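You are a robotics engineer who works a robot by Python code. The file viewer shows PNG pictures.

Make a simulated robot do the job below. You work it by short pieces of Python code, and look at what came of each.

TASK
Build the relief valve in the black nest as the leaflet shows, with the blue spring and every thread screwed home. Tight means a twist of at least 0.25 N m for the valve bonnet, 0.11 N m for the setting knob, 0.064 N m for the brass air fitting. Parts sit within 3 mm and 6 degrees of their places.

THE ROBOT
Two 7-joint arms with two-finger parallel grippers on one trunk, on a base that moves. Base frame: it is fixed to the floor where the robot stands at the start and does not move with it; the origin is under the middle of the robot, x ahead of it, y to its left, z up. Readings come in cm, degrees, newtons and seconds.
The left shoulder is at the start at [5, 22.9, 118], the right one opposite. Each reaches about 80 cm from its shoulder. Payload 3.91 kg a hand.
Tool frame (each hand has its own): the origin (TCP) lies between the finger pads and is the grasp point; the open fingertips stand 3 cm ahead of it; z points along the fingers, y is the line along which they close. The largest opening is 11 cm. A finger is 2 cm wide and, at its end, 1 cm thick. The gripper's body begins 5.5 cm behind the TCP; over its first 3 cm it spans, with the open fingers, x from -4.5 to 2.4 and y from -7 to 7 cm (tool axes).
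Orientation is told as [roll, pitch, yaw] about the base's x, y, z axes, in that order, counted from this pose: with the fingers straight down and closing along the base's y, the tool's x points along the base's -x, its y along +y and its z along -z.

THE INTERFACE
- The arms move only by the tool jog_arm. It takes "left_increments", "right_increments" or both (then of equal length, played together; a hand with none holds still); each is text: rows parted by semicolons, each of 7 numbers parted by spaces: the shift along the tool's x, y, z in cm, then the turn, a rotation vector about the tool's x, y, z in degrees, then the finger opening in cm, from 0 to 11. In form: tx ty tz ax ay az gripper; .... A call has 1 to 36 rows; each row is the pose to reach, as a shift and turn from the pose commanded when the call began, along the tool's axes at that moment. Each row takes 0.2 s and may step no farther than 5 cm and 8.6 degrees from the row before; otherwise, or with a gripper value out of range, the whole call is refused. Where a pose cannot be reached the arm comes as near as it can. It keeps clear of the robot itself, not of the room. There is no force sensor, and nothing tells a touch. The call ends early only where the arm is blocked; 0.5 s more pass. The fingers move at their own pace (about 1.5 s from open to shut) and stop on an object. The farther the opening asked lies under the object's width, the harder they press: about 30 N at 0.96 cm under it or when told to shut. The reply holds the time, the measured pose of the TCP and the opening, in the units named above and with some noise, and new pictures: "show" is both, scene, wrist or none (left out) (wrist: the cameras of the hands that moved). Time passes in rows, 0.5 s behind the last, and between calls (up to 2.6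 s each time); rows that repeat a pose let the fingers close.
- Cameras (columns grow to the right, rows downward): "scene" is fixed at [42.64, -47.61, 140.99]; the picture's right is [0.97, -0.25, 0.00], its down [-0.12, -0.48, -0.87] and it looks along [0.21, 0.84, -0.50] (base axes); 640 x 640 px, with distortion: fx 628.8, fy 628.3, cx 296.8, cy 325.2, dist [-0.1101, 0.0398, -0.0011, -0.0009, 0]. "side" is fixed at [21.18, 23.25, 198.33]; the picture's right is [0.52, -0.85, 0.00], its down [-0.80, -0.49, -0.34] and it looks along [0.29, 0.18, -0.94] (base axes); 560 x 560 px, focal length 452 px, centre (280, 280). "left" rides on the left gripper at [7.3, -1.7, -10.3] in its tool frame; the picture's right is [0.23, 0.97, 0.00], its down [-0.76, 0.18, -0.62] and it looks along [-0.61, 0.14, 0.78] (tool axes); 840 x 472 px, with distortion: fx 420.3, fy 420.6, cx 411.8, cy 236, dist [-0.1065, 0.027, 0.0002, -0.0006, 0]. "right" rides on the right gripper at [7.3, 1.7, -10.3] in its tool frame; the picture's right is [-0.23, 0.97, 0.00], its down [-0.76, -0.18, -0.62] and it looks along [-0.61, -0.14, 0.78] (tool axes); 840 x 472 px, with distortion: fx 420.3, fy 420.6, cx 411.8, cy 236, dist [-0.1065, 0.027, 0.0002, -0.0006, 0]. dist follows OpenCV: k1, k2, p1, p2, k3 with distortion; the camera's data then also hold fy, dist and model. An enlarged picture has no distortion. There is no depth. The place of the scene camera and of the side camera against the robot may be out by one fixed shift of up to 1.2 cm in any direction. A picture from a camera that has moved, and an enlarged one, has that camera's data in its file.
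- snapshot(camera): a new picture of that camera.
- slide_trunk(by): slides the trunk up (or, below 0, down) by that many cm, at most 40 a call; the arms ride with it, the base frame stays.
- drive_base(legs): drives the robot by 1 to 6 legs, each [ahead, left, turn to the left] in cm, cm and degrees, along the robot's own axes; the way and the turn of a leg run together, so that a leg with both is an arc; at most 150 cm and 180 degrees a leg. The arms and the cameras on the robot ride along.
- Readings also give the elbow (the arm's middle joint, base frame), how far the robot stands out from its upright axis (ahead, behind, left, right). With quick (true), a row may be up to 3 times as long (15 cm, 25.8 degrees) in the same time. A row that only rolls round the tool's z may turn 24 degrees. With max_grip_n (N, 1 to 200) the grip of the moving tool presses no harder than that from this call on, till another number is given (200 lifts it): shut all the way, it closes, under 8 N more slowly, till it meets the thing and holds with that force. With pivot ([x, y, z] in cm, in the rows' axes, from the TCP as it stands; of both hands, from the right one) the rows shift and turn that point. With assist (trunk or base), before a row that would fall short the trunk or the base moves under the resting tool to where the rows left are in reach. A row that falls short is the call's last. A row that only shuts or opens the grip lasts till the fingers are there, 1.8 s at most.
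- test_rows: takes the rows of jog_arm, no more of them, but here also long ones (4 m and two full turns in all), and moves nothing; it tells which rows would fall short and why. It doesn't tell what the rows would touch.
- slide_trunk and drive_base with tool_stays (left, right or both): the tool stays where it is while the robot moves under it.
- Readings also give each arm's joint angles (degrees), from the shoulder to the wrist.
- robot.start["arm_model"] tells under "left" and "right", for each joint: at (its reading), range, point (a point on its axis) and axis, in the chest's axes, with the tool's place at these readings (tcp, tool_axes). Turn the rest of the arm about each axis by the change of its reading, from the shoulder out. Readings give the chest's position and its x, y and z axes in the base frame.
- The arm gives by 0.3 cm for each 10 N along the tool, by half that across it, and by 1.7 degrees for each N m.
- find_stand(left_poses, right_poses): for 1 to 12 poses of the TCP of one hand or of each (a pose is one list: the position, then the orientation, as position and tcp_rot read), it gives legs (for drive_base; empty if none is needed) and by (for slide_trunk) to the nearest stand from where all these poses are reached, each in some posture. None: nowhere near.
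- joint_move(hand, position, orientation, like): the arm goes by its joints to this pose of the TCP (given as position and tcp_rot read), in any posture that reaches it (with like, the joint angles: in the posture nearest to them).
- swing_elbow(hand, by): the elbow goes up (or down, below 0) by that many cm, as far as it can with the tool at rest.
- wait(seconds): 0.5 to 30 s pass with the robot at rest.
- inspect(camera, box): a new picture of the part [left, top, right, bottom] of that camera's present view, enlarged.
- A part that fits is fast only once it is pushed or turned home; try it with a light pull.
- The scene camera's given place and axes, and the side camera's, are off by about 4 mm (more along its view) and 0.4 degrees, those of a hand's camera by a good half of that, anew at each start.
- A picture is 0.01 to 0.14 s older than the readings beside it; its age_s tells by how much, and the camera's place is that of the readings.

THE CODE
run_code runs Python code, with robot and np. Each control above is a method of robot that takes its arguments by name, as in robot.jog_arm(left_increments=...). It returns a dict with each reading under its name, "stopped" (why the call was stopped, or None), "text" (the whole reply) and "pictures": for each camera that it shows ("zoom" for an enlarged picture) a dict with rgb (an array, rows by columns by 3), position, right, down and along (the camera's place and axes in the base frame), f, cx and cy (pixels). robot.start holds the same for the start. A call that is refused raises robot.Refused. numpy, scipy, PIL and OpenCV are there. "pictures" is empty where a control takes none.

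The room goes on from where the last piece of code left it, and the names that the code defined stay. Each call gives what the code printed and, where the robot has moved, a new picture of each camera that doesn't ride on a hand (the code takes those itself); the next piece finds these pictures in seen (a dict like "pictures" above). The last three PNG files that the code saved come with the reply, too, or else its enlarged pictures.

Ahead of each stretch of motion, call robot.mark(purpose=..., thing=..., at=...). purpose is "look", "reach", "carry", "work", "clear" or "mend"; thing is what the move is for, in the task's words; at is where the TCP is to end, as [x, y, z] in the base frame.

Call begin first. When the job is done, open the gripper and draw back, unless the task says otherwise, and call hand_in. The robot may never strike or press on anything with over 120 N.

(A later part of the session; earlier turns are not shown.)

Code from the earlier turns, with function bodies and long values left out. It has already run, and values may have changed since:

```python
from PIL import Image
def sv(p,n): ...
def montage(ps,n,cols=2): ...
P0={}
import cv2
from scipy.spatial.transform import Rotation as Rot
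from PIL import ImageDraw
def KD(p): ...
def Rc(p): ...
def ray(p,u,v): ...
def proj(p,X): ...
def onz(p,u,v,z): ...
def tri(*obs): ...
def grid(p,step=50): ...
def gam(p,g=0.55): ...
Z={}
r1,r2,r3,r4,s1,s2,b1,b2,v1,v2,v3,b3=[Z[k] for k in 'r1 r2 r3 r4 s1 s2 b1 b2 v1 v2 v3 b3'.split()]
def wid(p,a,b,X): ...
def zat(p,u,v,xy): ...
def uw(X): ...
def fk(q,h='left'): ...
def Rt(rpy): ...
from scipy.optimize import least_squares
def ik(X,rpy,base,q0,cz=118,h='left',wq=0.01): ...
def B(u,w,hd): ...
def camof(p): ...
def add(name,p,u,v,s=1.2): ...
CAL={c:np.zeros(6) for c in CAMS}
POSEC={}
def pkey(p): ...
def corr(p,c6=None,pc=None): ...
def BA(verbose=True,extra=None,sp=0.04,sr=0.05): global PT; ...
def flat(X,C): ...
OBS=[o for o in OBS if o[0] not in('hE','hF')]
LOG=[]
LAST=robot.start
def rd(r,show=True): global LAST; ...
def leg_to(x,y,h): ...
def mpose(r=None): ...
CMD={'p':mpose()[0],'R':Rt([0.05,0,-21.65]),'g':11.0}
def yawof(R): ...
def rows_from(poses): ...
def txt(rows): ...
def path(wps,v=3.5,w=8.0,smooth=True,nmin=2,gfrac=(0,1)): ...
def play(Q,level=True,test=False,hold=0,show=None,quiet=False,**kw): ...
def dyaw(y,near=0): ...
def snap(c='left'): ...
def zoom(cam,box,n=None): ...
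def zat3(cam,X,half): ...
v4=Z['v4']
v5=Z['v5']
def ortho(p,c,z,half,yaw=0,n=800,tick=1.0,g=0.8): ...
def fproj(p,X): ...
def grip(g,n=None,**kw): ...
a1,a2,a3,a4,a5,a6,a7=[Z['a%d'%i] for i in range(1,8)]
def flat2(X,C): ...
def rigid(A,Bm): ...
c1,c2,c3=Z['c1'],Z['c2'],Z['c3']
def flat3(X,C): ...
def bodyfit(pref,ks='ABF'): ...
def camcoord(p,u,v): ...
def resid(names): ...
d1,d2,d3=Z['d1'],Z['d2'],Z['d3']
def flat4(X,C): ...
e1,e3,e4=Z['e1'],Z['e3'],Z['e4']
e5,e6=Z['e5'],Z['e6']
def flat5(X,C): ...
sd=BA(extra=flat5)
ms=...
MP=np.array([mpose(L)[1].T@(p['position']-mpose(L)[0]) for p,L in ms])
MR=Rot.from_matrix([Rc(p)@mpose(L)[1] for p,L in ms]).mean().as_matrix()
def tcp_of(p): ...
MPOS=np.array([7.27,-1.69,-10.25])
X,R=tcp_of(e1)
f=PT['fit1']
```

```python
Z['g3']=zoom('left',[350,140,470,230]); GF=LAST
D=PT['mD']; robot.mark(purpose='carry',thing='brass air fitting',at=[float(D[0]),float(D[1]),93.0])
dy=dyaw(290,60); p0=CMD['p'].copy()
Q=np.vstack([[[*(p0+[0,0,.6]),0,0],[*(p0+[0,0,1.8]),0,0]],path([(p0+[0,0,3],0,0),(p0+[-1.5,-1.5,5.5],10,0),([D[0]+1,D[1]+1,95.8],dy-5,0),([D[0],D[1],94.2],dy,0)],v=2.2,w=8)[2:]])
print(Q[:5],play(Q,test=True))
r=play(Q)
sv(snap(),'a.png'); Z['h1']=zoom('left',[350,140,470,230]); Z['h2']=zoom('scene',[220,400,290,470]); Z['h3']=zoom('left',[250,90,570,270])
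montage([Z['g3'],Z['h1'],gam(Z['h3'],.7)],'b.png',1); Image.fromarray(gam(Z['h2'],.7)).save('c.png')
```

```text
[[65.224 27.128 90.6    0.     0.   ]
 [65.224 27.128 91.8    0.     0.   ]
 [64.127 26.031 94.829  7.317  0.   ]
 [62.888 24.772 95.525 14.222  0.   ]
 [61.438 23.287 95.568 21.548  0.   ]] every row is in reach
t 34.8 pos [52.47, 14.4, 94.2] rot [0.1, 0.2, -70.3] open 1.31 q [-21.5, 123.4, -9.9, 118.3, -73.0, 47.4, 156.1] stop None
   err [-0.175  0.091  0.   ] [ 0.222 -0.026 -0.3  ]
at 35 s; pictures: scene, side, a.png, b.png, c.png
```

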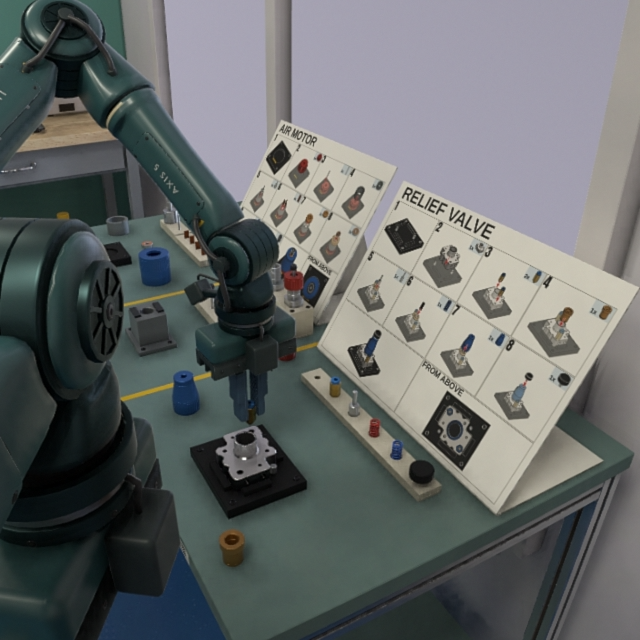

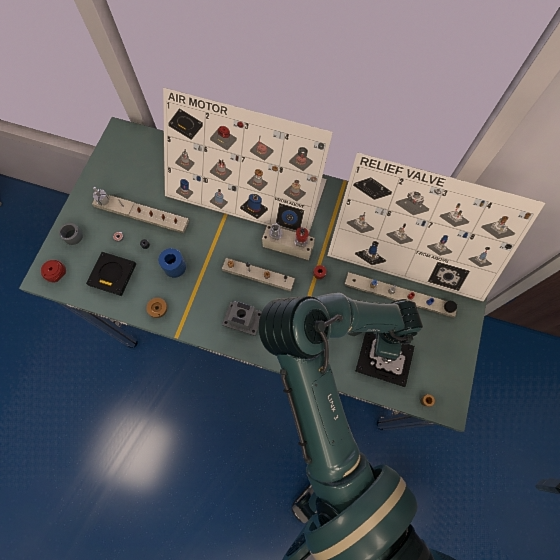

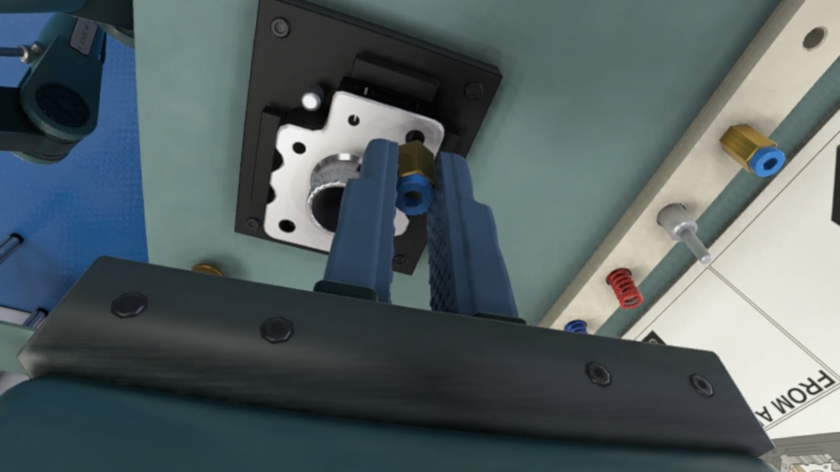

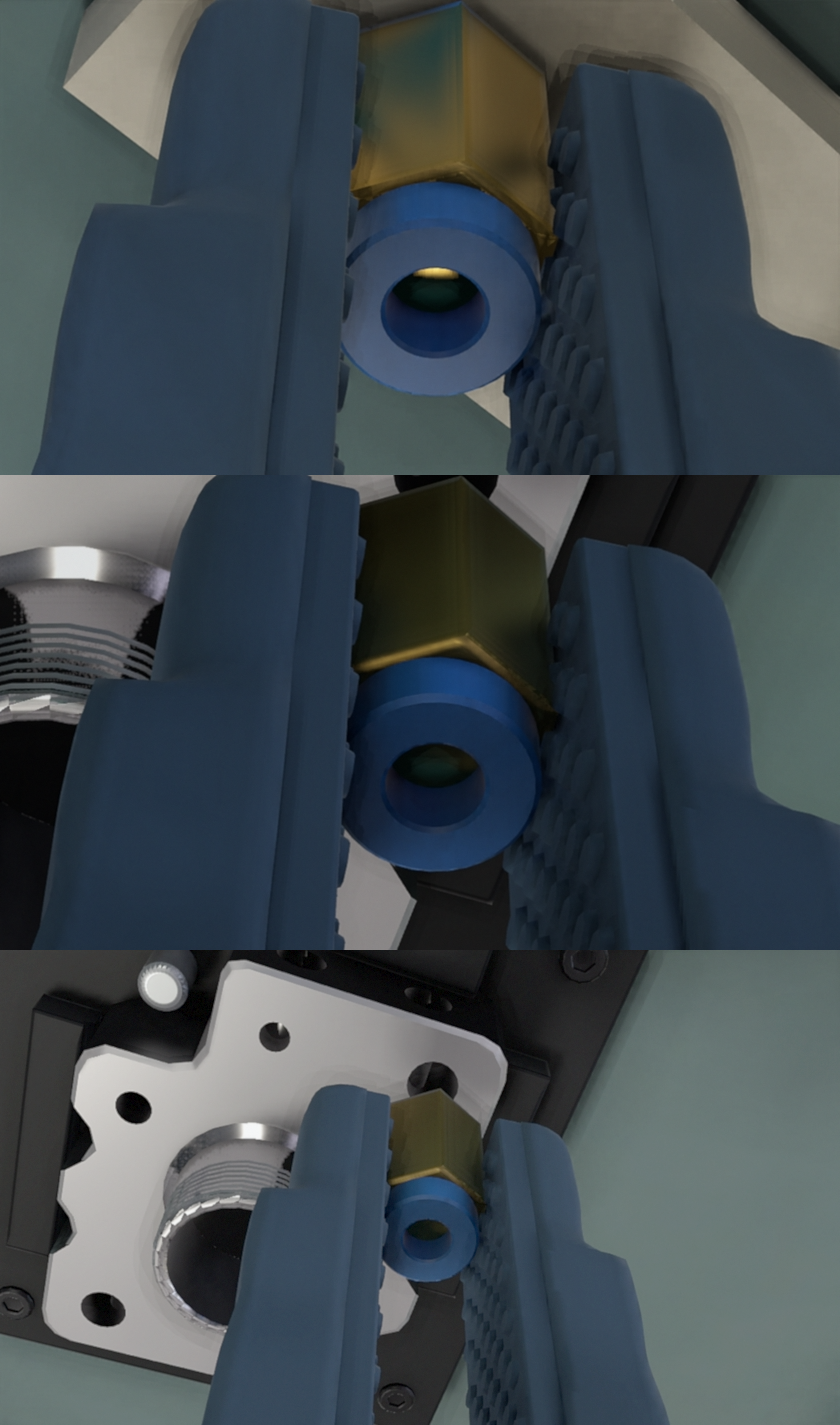

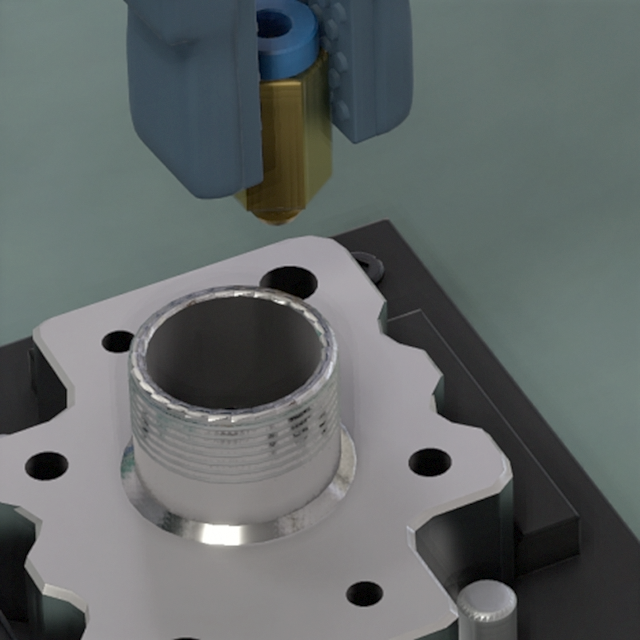

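```python
h1,h2,h3,g3=Z['h1'],Z['h2'],Z['h3'],Z['g3']
for n,u,v,s in [('mA',103,359,1),('mB',133.5,157,1),('mF',274.5,86.5,1),('mD',433,131,2),('pinNL',163,37,2),('sNR',14,353,2),('sFR',396,448,2)]: add(n,h3,u,v,s)
for n,u,v,s in [('mB',46.5,466,1.5),('mE',430,462.5,1.5),('mC',364.5,594,1.5),('mD',289,284,2.5),('mN',235,353,2.5)]: add(n,h2,u,v,s)
add('f1h',h1,434,311,2);add('f1h',h2,271,23,2.5)
add('rackNL',g3,63,89,3)
sd=BA(extra=flat5)
def intool(p,u,v,z):
    """point seen at (u,v) in a hand picture that lies at tool depth z, in the tool frame"""
    c=CAL['left']; R=Rot.from_rotvec(np.radians(c[3:])).as_matrix()@MR; o=MPOS+MR.T@c[:3]
    K,D_=KD(p); x=cv2.undistortPointsIter(np.array([[[u,v]]],float),K,D_,None,None,(3,50,1e-9))[0,0]
    d=R.T@np.array([x[0],x[1],1]); return o+d*(z-o[2])/d[2]
X,R=tcp_of(h1); print('tcp',X,yawof(R),'collar',PT['f1h'],R.T@(PT['f1h']-X),'D',PT['mD'],bodyfit('m','ABCDEF'))
Xg,Rg=tcp_of(g3); print('at grasp',Xg,Rg.T@(PT['fit1']-Xg),intool(g3,436,311,Xg[2]-PT['fit1'][2]))
q=corr(h2); print('tip',zat(q,275,223,PT['f1h']-[.1,.3,0]))
im=Image.fromarray(gam(h2,.7)); d=ImageDraw.Draw(im)
def circ(d,q,c,r,col=(255,0,0)):
    t=np.linspace(0,2*np.pi,60); uv=fproj(q,np.array(c)+r*np.c_[np.cos(t),np.sin(t),0*t]); d.line([tuple(x) for x in uv],fill=col)
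for dz,r_ in((0,.65),(-2.72,.8),(-3.4,.33)): circ(d,q,PT['f1h']+[0,0,dz],r_)
circ(d,q,PT['mD'],.41,(0,255,0)); im.crop((150,0,430,330)).resize((840,990),Image.BICUBIC).save('a.png')
```

```text
rms 0.40931454564626685 shift [-0.211 -0.464 -0.535]
scene [-0.168  0.75  -0.006  0.163 -0.259  0.136] [0.08  0.124 0.111 0.045 0.047 0.066]
side [ 0.416  0.627  0.383 -0.098  0.032  0.116] [0.159 0.171 0.129 0.083 0.073 0.036]
left [-0.049 -0.039 -0.005 -0.041  0.106 -0.08 ] [0.028 0.079 0.095 0.066 0.054 0.05 ]
right [ 0.234  0.09  -0.006  0.061 -0.116  0.041] [0.099 0.106 0.107 0.118 0.13  0.085]
tcp [52.552 14.361 94.279] [  0.109   0.259 -70.456] collar [52.551 14.294 93.062] [-0.068 -0.026  1.217] D [52.65  14.327 88.435] (array([51.281, 10.757, 88.434]), np.float64(14.272331231131865), array([88.436, 88.437, 88.435, 88.435, 88.436, 88.436]))
at grasp [65.31  27.123 89.997] [-0.057 -0.065  1.179] [-0.041 -0.02   1.179]
tip [52.449 13.994 89.825]
at 35 s; pictures: a.png
```

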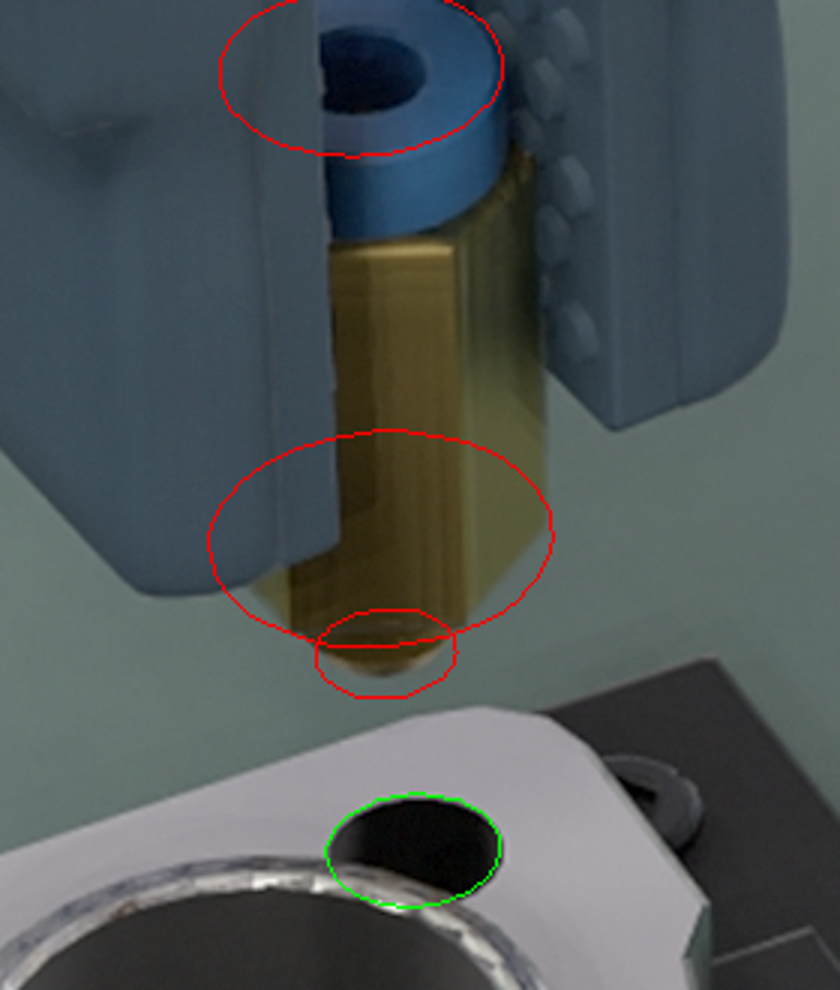

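```python
CMD['p']=np.array([52.545,14.365,94.25]); CMD['R']=Rt([0.1,0.23,-70.4])
p=CMD['p']+[0.11,0.035,0]
r=play(np.array([[p[0],p[1],z,0,0] for z in (93.7,93.2,92.9,92.65)]))
def look(tag,box=(220,400,290,470),hb=(250,90,570,270)):
    Z[tag+'s']=zoom('scene',box); Z[tag+'h']=zoom('left',hb); return Z[tag+'s'],Z[tag+'h']
s,h=look('i'); montage([gam(s,.7),gam(h,.7)],'a.png'); print(tcp_of(h)[0])
```

```text
t 35.8 pos [52.51, 14.31, 92.68] rot [-0.2, -0.2, -70.4] open 1.31 q [-25.1, 122.4, -8.9, 117.2, -74.5, 45.5, 156.6] stop None
   err [-0.145 -0.09   0.03 ] [-0.256  0.121 -0.   ]
[52.642 14.406 92.632]
at 36 s; pictures: scene, side, a.png
```

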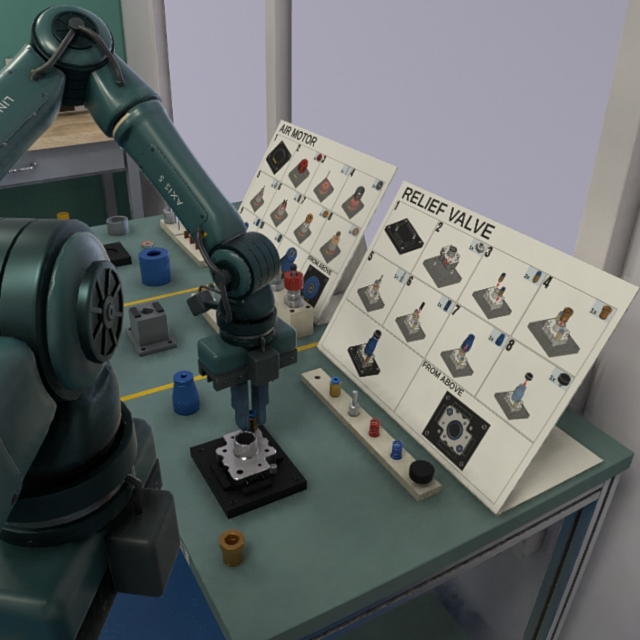

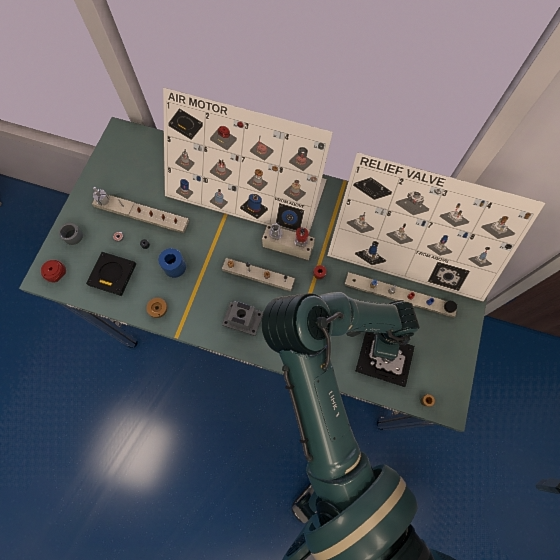

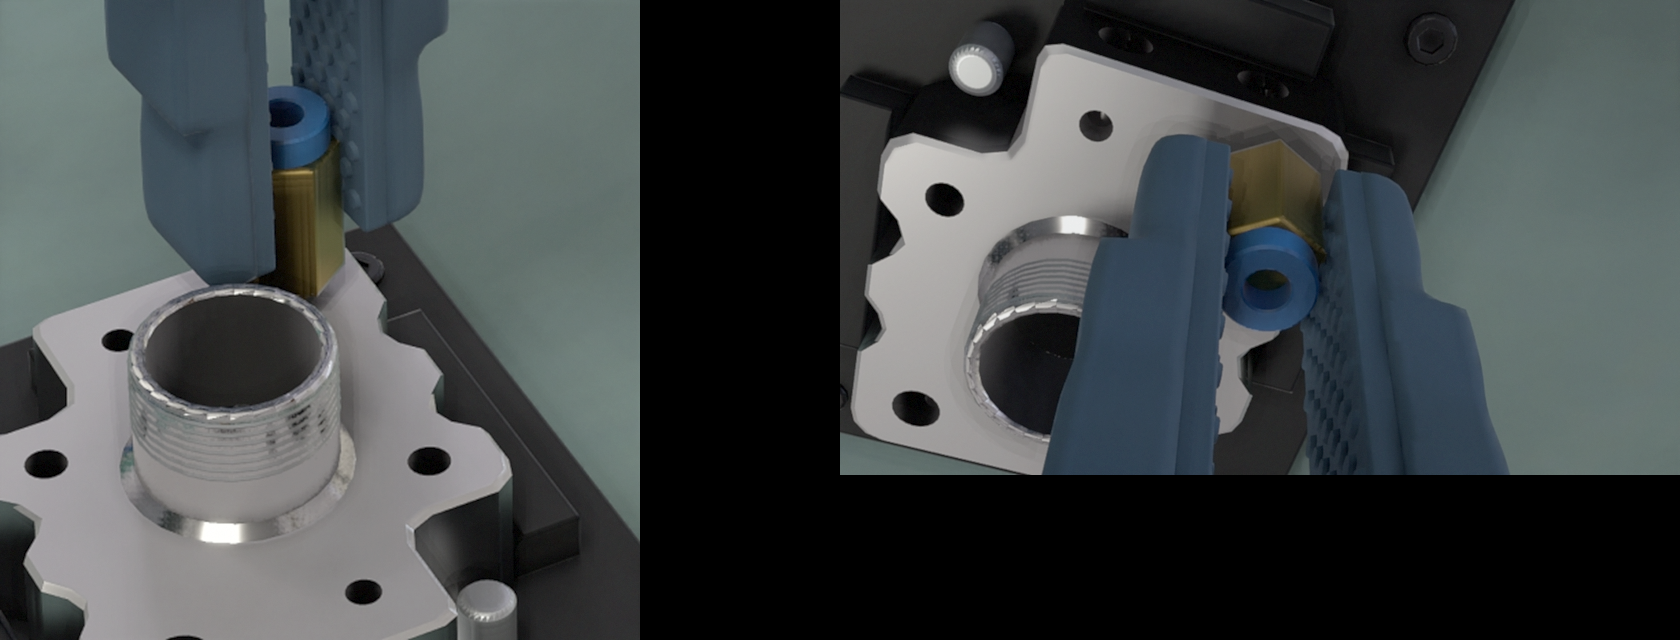

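```python
from scipy.ndimage import map_coordinates, gaussian_filter
def fitc(p,c,r,rng=0.12,pol=1,freer=True,dbg=None,angs=None,it=2,chan=None):
    """fit a level circle (centre c, radius r) in picture p; pol=+1: brighter outside, -1 darker outside, 0 either. returns centre (3D at c's z), r, pixel, inlier share"""
    q=corr(p); im=p['rgb'].astype(float); G=gaussian_filter(np.sqrt(im.mean(2)) if chan is None else chan(im),0.8); c=np.array(c,float)
    t=np.radians(np.arange(0,360,4) if angs is None else angs); dirs=np.c_[np.cos(t),np.sin(t),0*t]
    for k in range(it):
        rr=r+np.linspace(-rng,rng,41); X=c+dirs[:,None,:]*rr[None,:,None]; uv=fproj(q,X.reshape(-1,3))
        ok=((uv>1)&(uv<[G.shape[1]-2,G.shape[0]-2])).all(1).reshape(len(t),-1).all(1)
        v=map_coordinates(G,[uv[:,1],uv[:,0]],order=1).reshape(len(t),-1); g=np.gradient(v,axis=1); g=g*pol if pol else np.abs(g)
        j=g.argmax(1); st=g.max(1); ok&=st>0.3*np.median(st[ok]); E=(c+dirs*rr[j][:,None])[ok,:2]
        best=None; rs=np.random.RandomState(0)
        for _ in range(300):
            S=E[rs.choice(len(E),3,replace=False)]
            try: s=np.linalg.solve(np.c_[2*S,np.ones(3)],(S**2).sum(1))
            except Exception: continue
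            R_=np.sqrt(max(s[2]+s[:2]@s[:2],0))
            if abs(R_-r)>(rng*.6 if freer else 0.02): continue
            inl=np.abs(np.linalg.norm(E-s[:2],axis=1)-R_)<0.015
            if best is None or inl.sum()>best.sum(): best=inl
        if best is None: return None
        S=E[best]; o=least_squares(lambda x:np.r_[np.linalg.norm(S-x[:2],axis=1)-x[2],(x[2]-r)*(0 if freer else 10)],[c[0],c[1],r]).x
        c[:2]=o[:2]
        if freer: r=o[2]
        rng=max(rng*.5,.05)
    if dbg is not None: circ(dbg,q,c,r,(255,0,0))
    return c,r,fproj(q,c[None])[0],best.sum()/len(t)
HR={'A':.41,'D':.41,'B':.29,'E':.29,'C':.245,'F':.245}
def holes(p,ks,pref='m'):
    out={}
    for k in ks:
        o=fitc(p,PT[pref+k],HR[k],.2)
        if o and o[3]>.4: out[k]=o
    return out
for p in (h2,Z['is'],h3,Z['ih']):
    print(p['cam']); 
    for k,o in holes(p,'BCEF' if p['cam']=='scene' else 'ABF').items(): print('  ',k,o[0]-PT['m'+k],round(o[1],3),o[2],round(o[3],2))
q=corr(Z['is']); print(zat(q,283,113.5,PT['mD']+[0,.04,0]), PT['mD'])
```

```text
scene
   B [-0.007  0.001  0.   ] 0.286 [ 46.168 465.556] 1.0
   C [-0.004 -0.003  0.   ] 0.237 [364.122 593.426] 1.0
   E [-0.     0.001  0.   ] 0.285 [429.477 461.933] 1.0
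   F [-0.022  0.012  0.   ] 0.23 [118.237 341.167] 0.81
scene
   B [-0.008  0.04   0.   ] 0.286 [ 45.647 463.699] 1.0
   C [-0.011  0.034  0.   ] 0.237 [363.067 591.621] 1.0
   E [-0.003  0.029  0.   ] 0.287 [428.882 460.634] 1.0
   F [-0.019  0.038  0.   ] 0.23 [118.165 339.955] 0.8
left
   A [ 0.005 -0.031  0.   ] 0.401 [102.711 359.374] 0.96
   B [ 0.    -0.017  0.   ] 0.282 [133.038 157.557] 1.0
   F [-0.002 -0.007  0.   ] 0.238 [274.108  86.814] 0.94
left
   A [-0.034  0.019  0.   ] 0.401 [ 75.551 408.482] 0.97
   B [-0.032  0.034  0.   ] 0.282 [104.198 199.567] 1.0
   F [-0.037  0.039  0.   ] 0.238 [255.621 125.788] 0.97
[52.685 14.361 91.426] [52.65  14.327 88.435]
at 36 s; pictures: none, as the robot has not moved
```

```python
def turn(deg,dz=0,g=None,off=(0,0),step=22,ramp=True,zfirst=0,**kw):
    """roll by deg (ccw +) about the part's axis at tool offset off, feeding dz"""
    g=CMD['g'] if g is None else g
    n=max(1,int(np.ceil(abs(deg)/step-1e-6))); st=np.ones(n)
    if ramp and abs(deg)>40:
        n=int(np.ceil(abs(deg)/step+1)); st=np.ones(n); st[0]=st[-1]=.5
    s=np.cumsum(st)/st.sum(); o=np.array([off[0],off[1],0.]); rows=[]
    for k,x in enumerate(s):
        a=-deg*x; t=o-Rot.from_euler('z',a,degrees=True).apply(o); t[2]=-(dz*x+zfirst*min(1,(k+1)/2))
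        rows.append([*t,0,0,a,g])
    quiet=kw.pop('quiet',False)
    r=robot.jog_arm(left_increments=txt(rows),**kw)
    CMD['p']=CMD['p']+CMD['R']@np.array(rows[-1][:3]); CMD['R']=CMD['R']@Rot.from_euler('z',rows[-1][5],degrees=True).as_matrix(); CMD['g']=g
    rd(r,not quiet); LOG[-1]['cmd']=np.r_[CMD['p'],yawof(CMD['R'])]
    if not quiet: print('   err',mpose()[0]-CMD['p'],np.degrees(Rot.from_matrix(mpose()[1]@CMD['R'].T).as_rotvec()))
    if r['stopped']: print('STOPPED',r['text'])
    return r
robot.mark(purpose='work',thing='brass air fitting',at=[52.65,14.36,92.35])
try:
    r=turn(-180,dz=-0.08,zfirst=-0.12,off=(-0.05,0),max_grip_n=14)
except robot.Refused as e: print(e)
s,h=look('j'); montage([gam(s,.7),gam(h,.7)],'a.png'); print(tcp_of(h)[0])
```

```text
t 38.3 pos [52.57, 14.47, 92.59] rot [0.2, 0.0, 109.5] open 1.32 q [-22.7, 108.6, -2.0, 117.1, -84.9, 59.8, -20.1] stop None
   err [-0.119  0.164  0.14 ] [-0.067  0.188 -0.1  ]
[52.619 14.305 92.578]
at 38 s; pictures: scene, side, a.png
```

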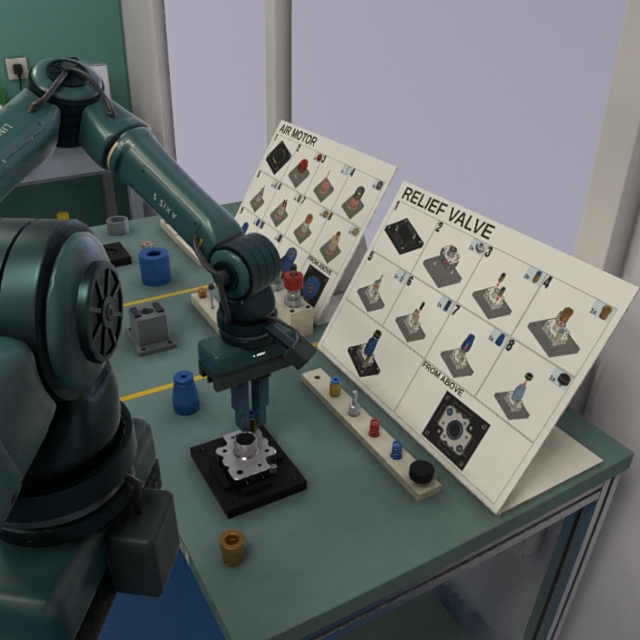

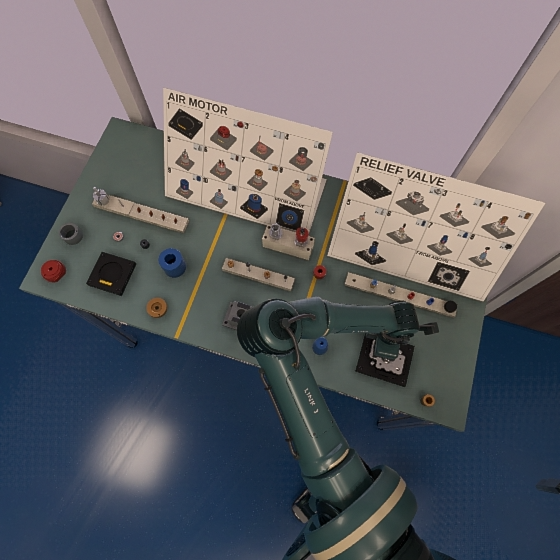

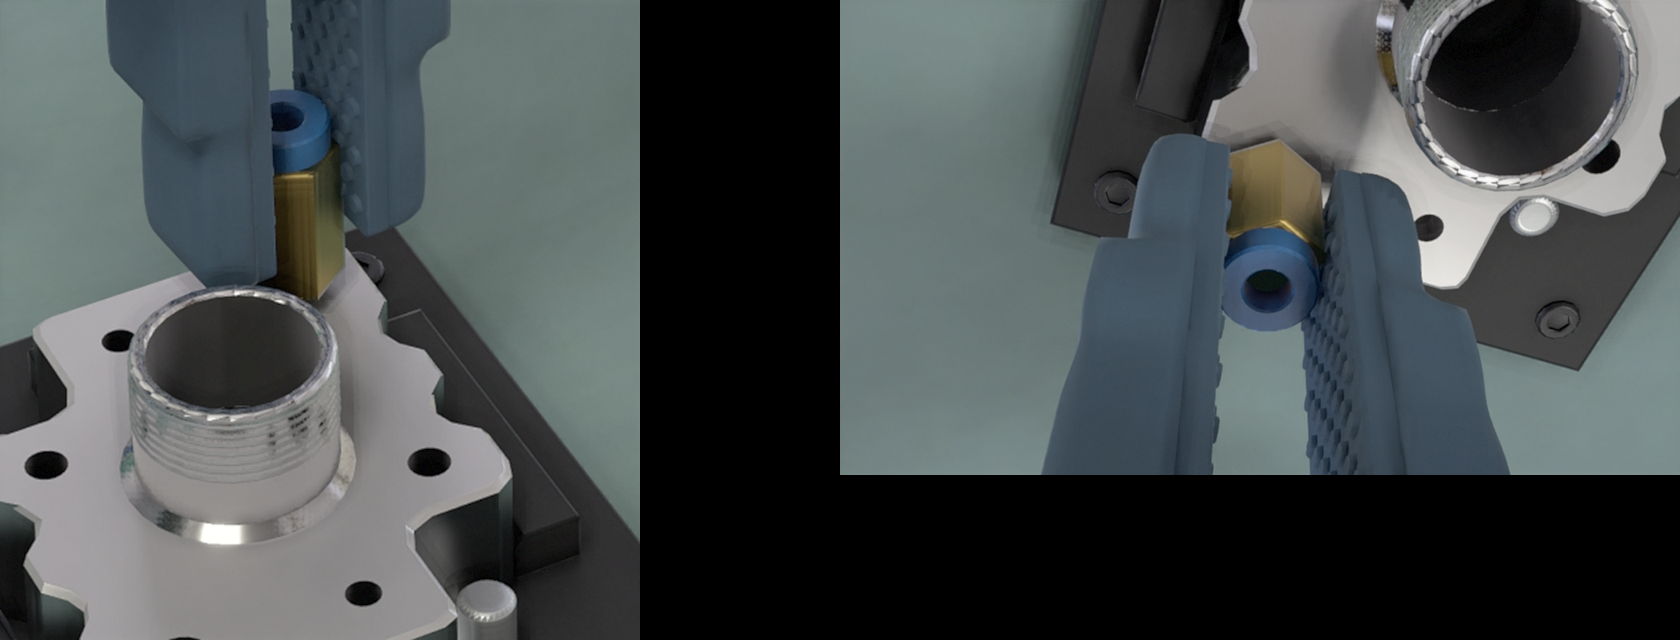

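```python
r=turn(-144,dz=-0.05,off=(-0.05,0))
s,h=look('k'); montage([gam(s,.7),gam(h,.7)],'a.png'); print(tcp_of(h)[0])
```

```text
t 40.2 pos [52.58, 14.47, 92.54] rot [-0.1, 0.4, -34.3] open 1.32 q [-23.3, 104.7, 1.1, 116.9, -87.5, 64.1, -163.5] stop None
   err [-0.051  0.089  0.14 ] [0.143 0.387 0.1  ]
[52.618 14.394 92.415]
at 40 s; pictures: scene, side, a.png
```

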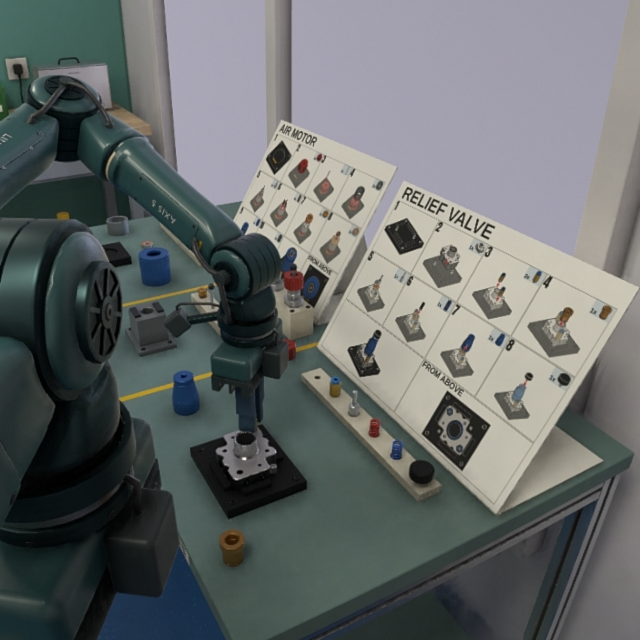

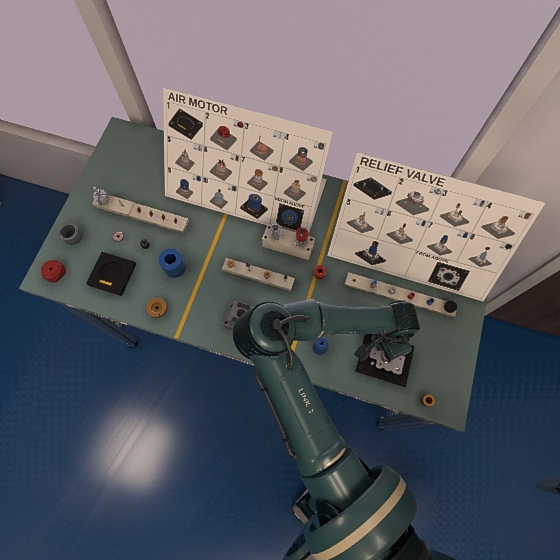

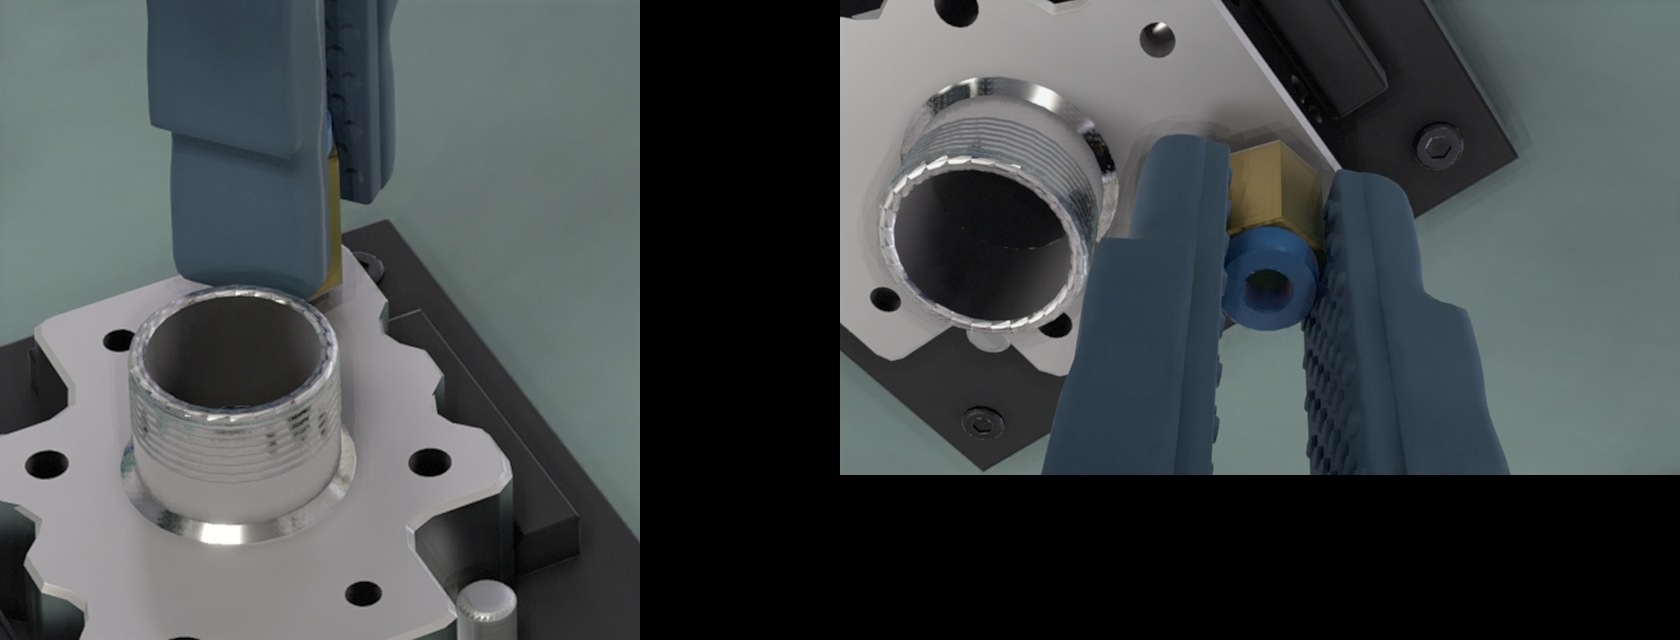

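```python
def pnp(p,ks,scr=()):
    """TCP and body offset from the holes in a hand picture: returns the TCP in the frame in which the body lies at PT['m*']"""
    H=holes(p,ks); q=corr(p); X,R=tcp_of(p)
    def f(x):
        q2=dict(q); q2['position']=q['position']+x[:3]
        Rz=Rot.from_euler('z',x[3],degrees=True).as_matrix(); q2['right'],q2['down'],q2['along']=Rc(q)@Rz.T
        q2['position']=X+x[:3]+Rz@(q['position']-X)
        return np.concatenate([fproj(q2,PT['m'+k][None])[0]-o[2] for k,o in H.items()]+[x[:3]/.15,[x[3]/.5]])
    s=least_squares(f,np.zeros(4)); return X+s.x[:3],list(H),np.abs(s.fun[:-4]).max()
print(pnp(h3,'ABF'),pnp(Z['ih'],'ABF'),pnp(Z['kh'],'BFC'),PT['mD'],CMD['p'])
r=grip(1.95); 
r=turn(300,dz=0.06,g=1.95,off=(0,0),step=24)
s,h=look('l'); montage([gam(s,.7),gam(h,.7)],'a.png'); print(pnp(h,'ABF'),CMD['p'])
```

```text
(array([52.557, 14.349, 94.234]), ['A', 'B', 'F'], np.float64(0.17788091540120377)) (array([52.679, 14.357, 92.606]), ['A', 'B', 'F'], np.float64(0.26998998343225367)) (array([52.654, 14.338, 92.544]), ['B', 'F', 'C'], np.float64(0.3733117532120218)) [52.65  14.327 88.435] [52.631 14.381 92.4  ]
t 40.9 pos [52.55, 14.39, 92.44] rot [-0.1, 0.4, -34.5] open 1.91 q [-23.3, 104.6, 0.9, 117.0, -87.7, 63.9, -163.5] stop None
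   err [-0.081  0.009  0.04 ] [ 0.144  0.386 -0.1  ]
t 44.1 pos [52.55, 14.42, 92.59] rot [0.0, -0.1, -94.1] open 1.91 q [-24.2, 119.0, -7.2, 117.3, -77.7, 49.3, 134.3] stop None
   err [-0.081  0.039  0.13 ] [-0.1    0.007  0.3  ]
numpy/_core/fromnumeric.py:3860: RuntimeWarning: Mean of empty slice.
  return _methods._mean(a, axis=axis, dtype=dtype,
numpy/_core/_methods.py:144: RuntimeWarning: invalid value encountered in scalar divide
  ret = ret.dtype.type(ret / rcount)
Traceback (most recent call last):
  File "code36", line 13, in <module>
    s,h=look('l'); montage([gam(s,.7),gam(h,.7)],'a.png'); print(pnp(h,'ABF'),CMD['p'])
                                                                 ~~~^^^^^^^^^
  File "code36", line 3, in pnp
    H=holes(p,ks); q=corr(p); X,R=tcp_of(p)
  File "code33", line 31, in holes
    o=fitc(p,PT[pref+k],HR[k],.2)
  File "code33", line 13, in fitc
    S=E[rs.choice(len(E),3,replace=False)]
        ~~~~~~~~~^^^^^^^^^^^^^^^^^^^^^^^^
ValueError: a must be greater than 0 unless no samples are taken
at 44 s; pictures: scene, side, a.png
```

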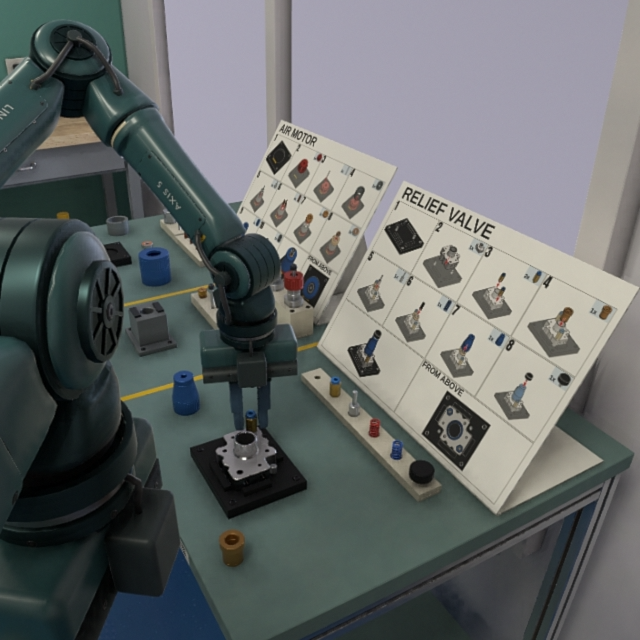

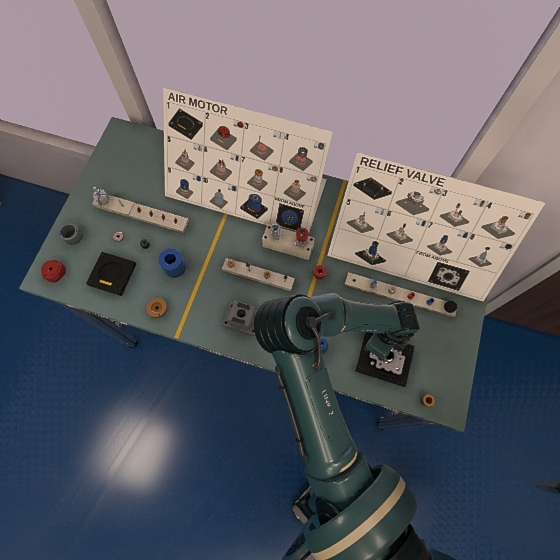

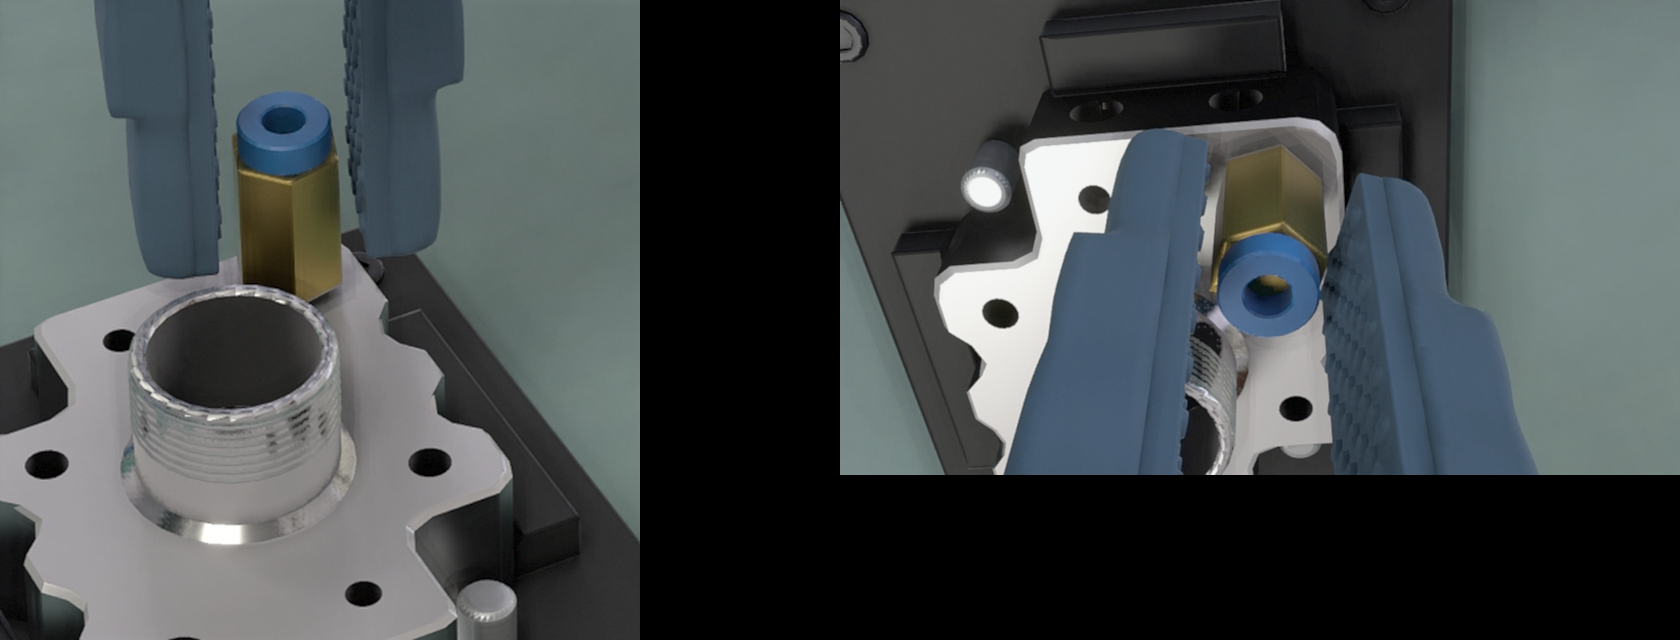

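```python
def holes(p,ks,pref='m'):
    out={}
    for k in ks:
        try: o=fitc(p,PT[pref+k],HR[k],.2)
        except Exception: o=None
        if o and o[3]>.45: out[k]=o
    return out
import warnings; warnings.filterwarnings('ignore')
s,h=Z['ls'],Z['lh']; X,ks,e=pnp(h,'BFE'); print(X,ks,e,CMD['p'])
print(zat(corr(s),283.5,119,PT['mD']+[0,.02,0]), intool(h,428,294,X[2]-91.33), tcp_of(h)[1].T@(PT['mD']-X))
```

```text
[52.682 14.377 92.454] ['B', 'F', 'E'] 0.2329357046781979 [52.631 14.381 92.46 ]
[52.686 14.341 91.345] [-0.069 -0.01   1.124] [-0.053 -0.017  4.019]
at 44 s; pictures: none, as the robot has not moved
```

```python
def send(rows,quiet=False,**kw):
    r=robot.jog_arm(left_increments=txt(rows),**kw)
    CMD['p']=CMD['p']+CMD['R']@np.array(rows[-1][:3]); CMD['R']=CMD['R']@Rot.from_rotvec(np.radians(rows[-1][3:6])).as_matrix(); CMD['g']=rows[-1][6]
    rd(r,not quiet); LOG[-1]['cmd']=np.r_[CMD['p'],yawof(CMD['R'])]
    if not quiet: print('   err',mpose()[0]-CMD['p'],np.degrees(Rot.from_matrix(mpose()[1]@CMD['R'].T).as_rotvec()))
    if r['stopped']: print('STOPPED',r['text'])
    return r
def prof(deg,step):
    if abs(deg)>40: st=np.ones(int(np.ceil(abs(deg)/step+1))); st[0]=st[-1]=.5
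    else: st=np.ones(max(1,int(np.ceil(abs(deg)/step-1e-6))))
    return np.cumsum(st)/st.sum()
def stroke(deg,dz,zfirst=0,shift=None,shut=True,step=22,off=(0,0),**kw):
    """shut (after a small shift), then turn clockwise by deg, feeding dz down"""
    t0=np.zeros(3); rows=[]
    if shift is not None: t0=np.array([shift[0],shift[1],0.]); rows.append([*t0,0,0,0,CMD['g']])
    if shut: rows.append([*t0,0,0,0,0])
    o=np.array([off[0],off[1],0.])
    for k,x in enumerate(prof(deg,step)):
        t=t0+o-Rot.from_euler('z',deg*x,degrees=True).apply(o); t[2]=dz*x+zfirst*min(1,(k+1)/2); rows.append([*t,0,0,deg*x,0])
    return send(rows,**kw)
def back(deg,g,up=0,shift=(0,0),**kw):
    rows=[[0,0,0,0,0,0,g]]+[[shift[0]*x,shift[1]*x,-up*x,0,0,-deg*x,g] for x in prof(deg,24)]
    return send(rows,**kw)
r=stroke(298,0.09,0.07,shift=(-0.05,0))
s,h=look('m'); montage([gam(s,.7),gam(h,.7)],'a.png'); print(pnp(h,'BFC'),CMD['p'])
```

```text
t 48.2 pos [52.61, 14.33, 92.33] rot [0.0, 0.3, -32.3] open 1.33 q [-21.7, 104.8, 0.0, 117.3, -87.2, 64.3, -161.6] stop None
   err [-0.017 -0.001  0.03 ] [0.161 0.253 0.1  ]
(array([52.617, 14.36 , 92.37 ]), ['B', 'F', 'C'], np.float64(0.35767475017729566)) [52.627 14.331 92.3  ]
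at 48 s; pictures: scene, side, a.png
```

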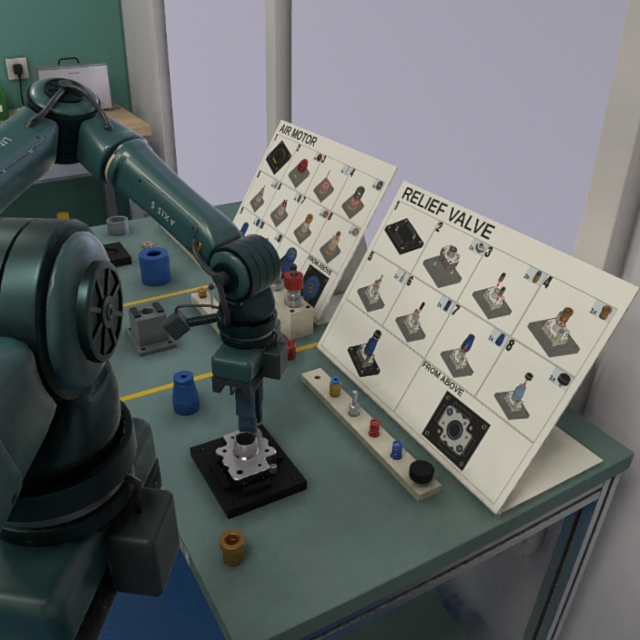

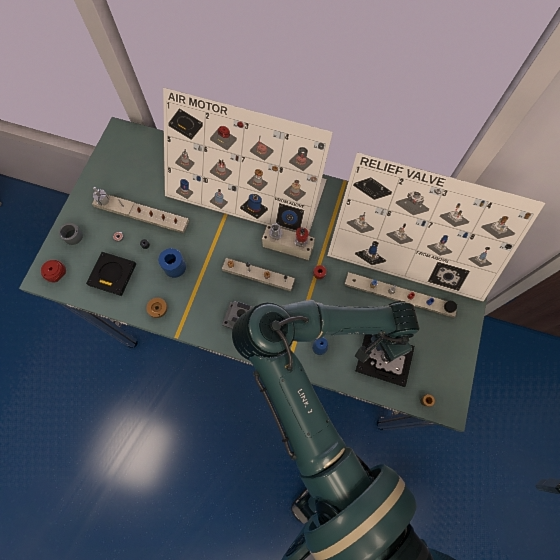

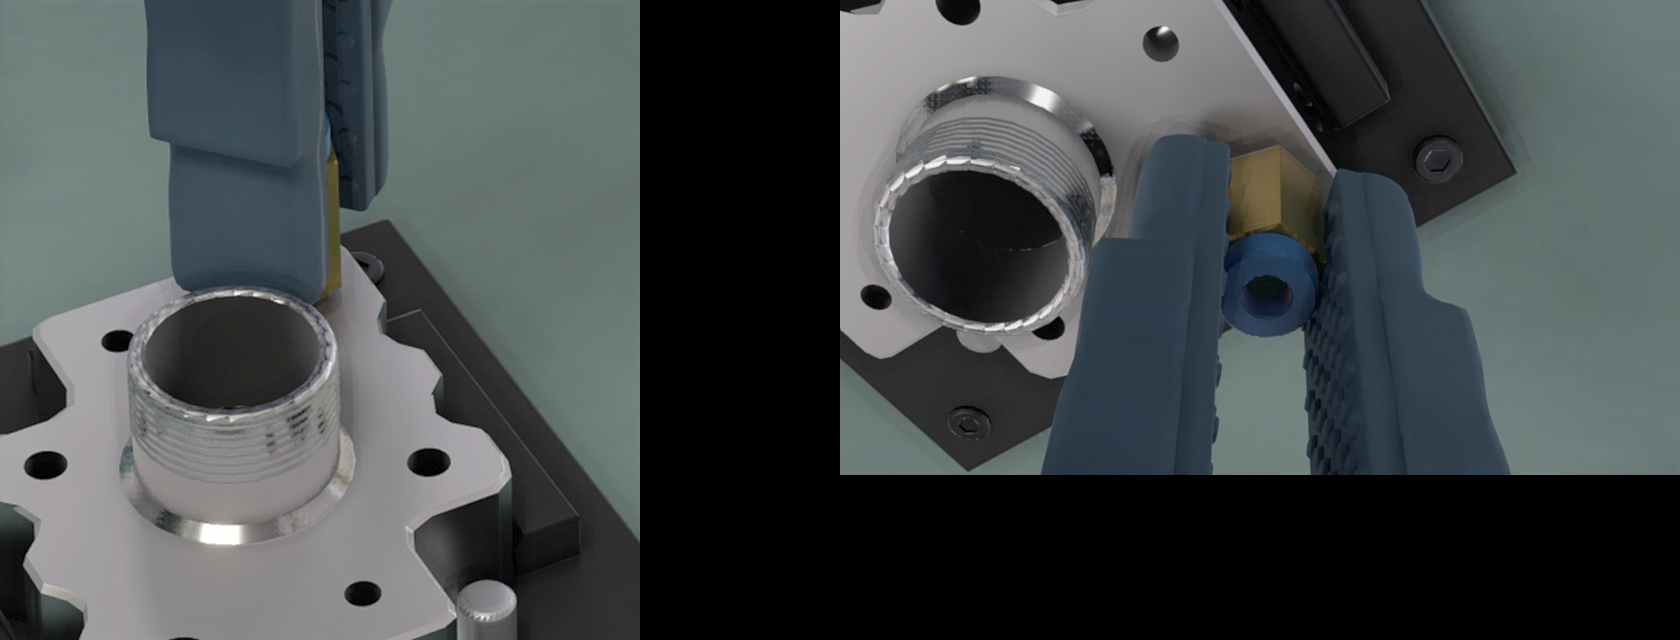

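```python
r=back(300,1.95,up=0.06)
s,h=look('n'); montage([gam(s,.7),gam(h,.7)],'a.png'); X,ks,e=pnp(h,'BFE'); print(X,ks,e,CMD['p'])
blue=lambda im:(im[...,2]-im[...,0])/(im.sum(2)+30)*30
def collar_z(s,xy,z0):
    out=[]
    o=fitc(s,[xy[0],xy[1],z0],.31,.12,pol=1)
    if o is None: return None
    return zat(corr(s),*o[2],xy),o[1],o[2],o[3]
for t in 'ln': print(collar_z(Z[t+'s'],PT['mD'][:2],91.3), {k:(o[0]-PT['m'+k])[:2] for k,o in holes(Z[t+'s'],'BCE').items()})
```

```text
t 52.2 pos [52.66, 14.31, 92.31] rot [-0.3, -0.1, -92.0] open 1.93 q [-24.4, 118.2, -6.7, 117.1, -78.0, 49.8, 136.5] stop None
   err [ 0.033 -0.021 -0.05 ] [-0.088  0.304  0.4  ]
[52.713 14.346 92.323] ['B', 'F', 'E'] 0.2947518392002735 [52.627 14.331 92.36 ]
(array([52.678, 14.323, 91.341]), np.float64(0.30405330525968566), array([283.215, 120.121]), np.float64(1.0)) {'B': array([-0.001,  0.026]), 'C': array([-0.019,  0.003]), 'E': array([-0.   , -0.001])}
(array([52.642, 14.329, 91.231]), np.float64(0.302265574001043), array([280.83 , 126.515]), np.float64(0.9333333333333333)) {'B': array([-0.036, -0.009]), 'C': array([-0.047, -0.027]), 'E': array([-0.034, -0.027])}
at 52 s; pictures: scene, side, a.png
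```

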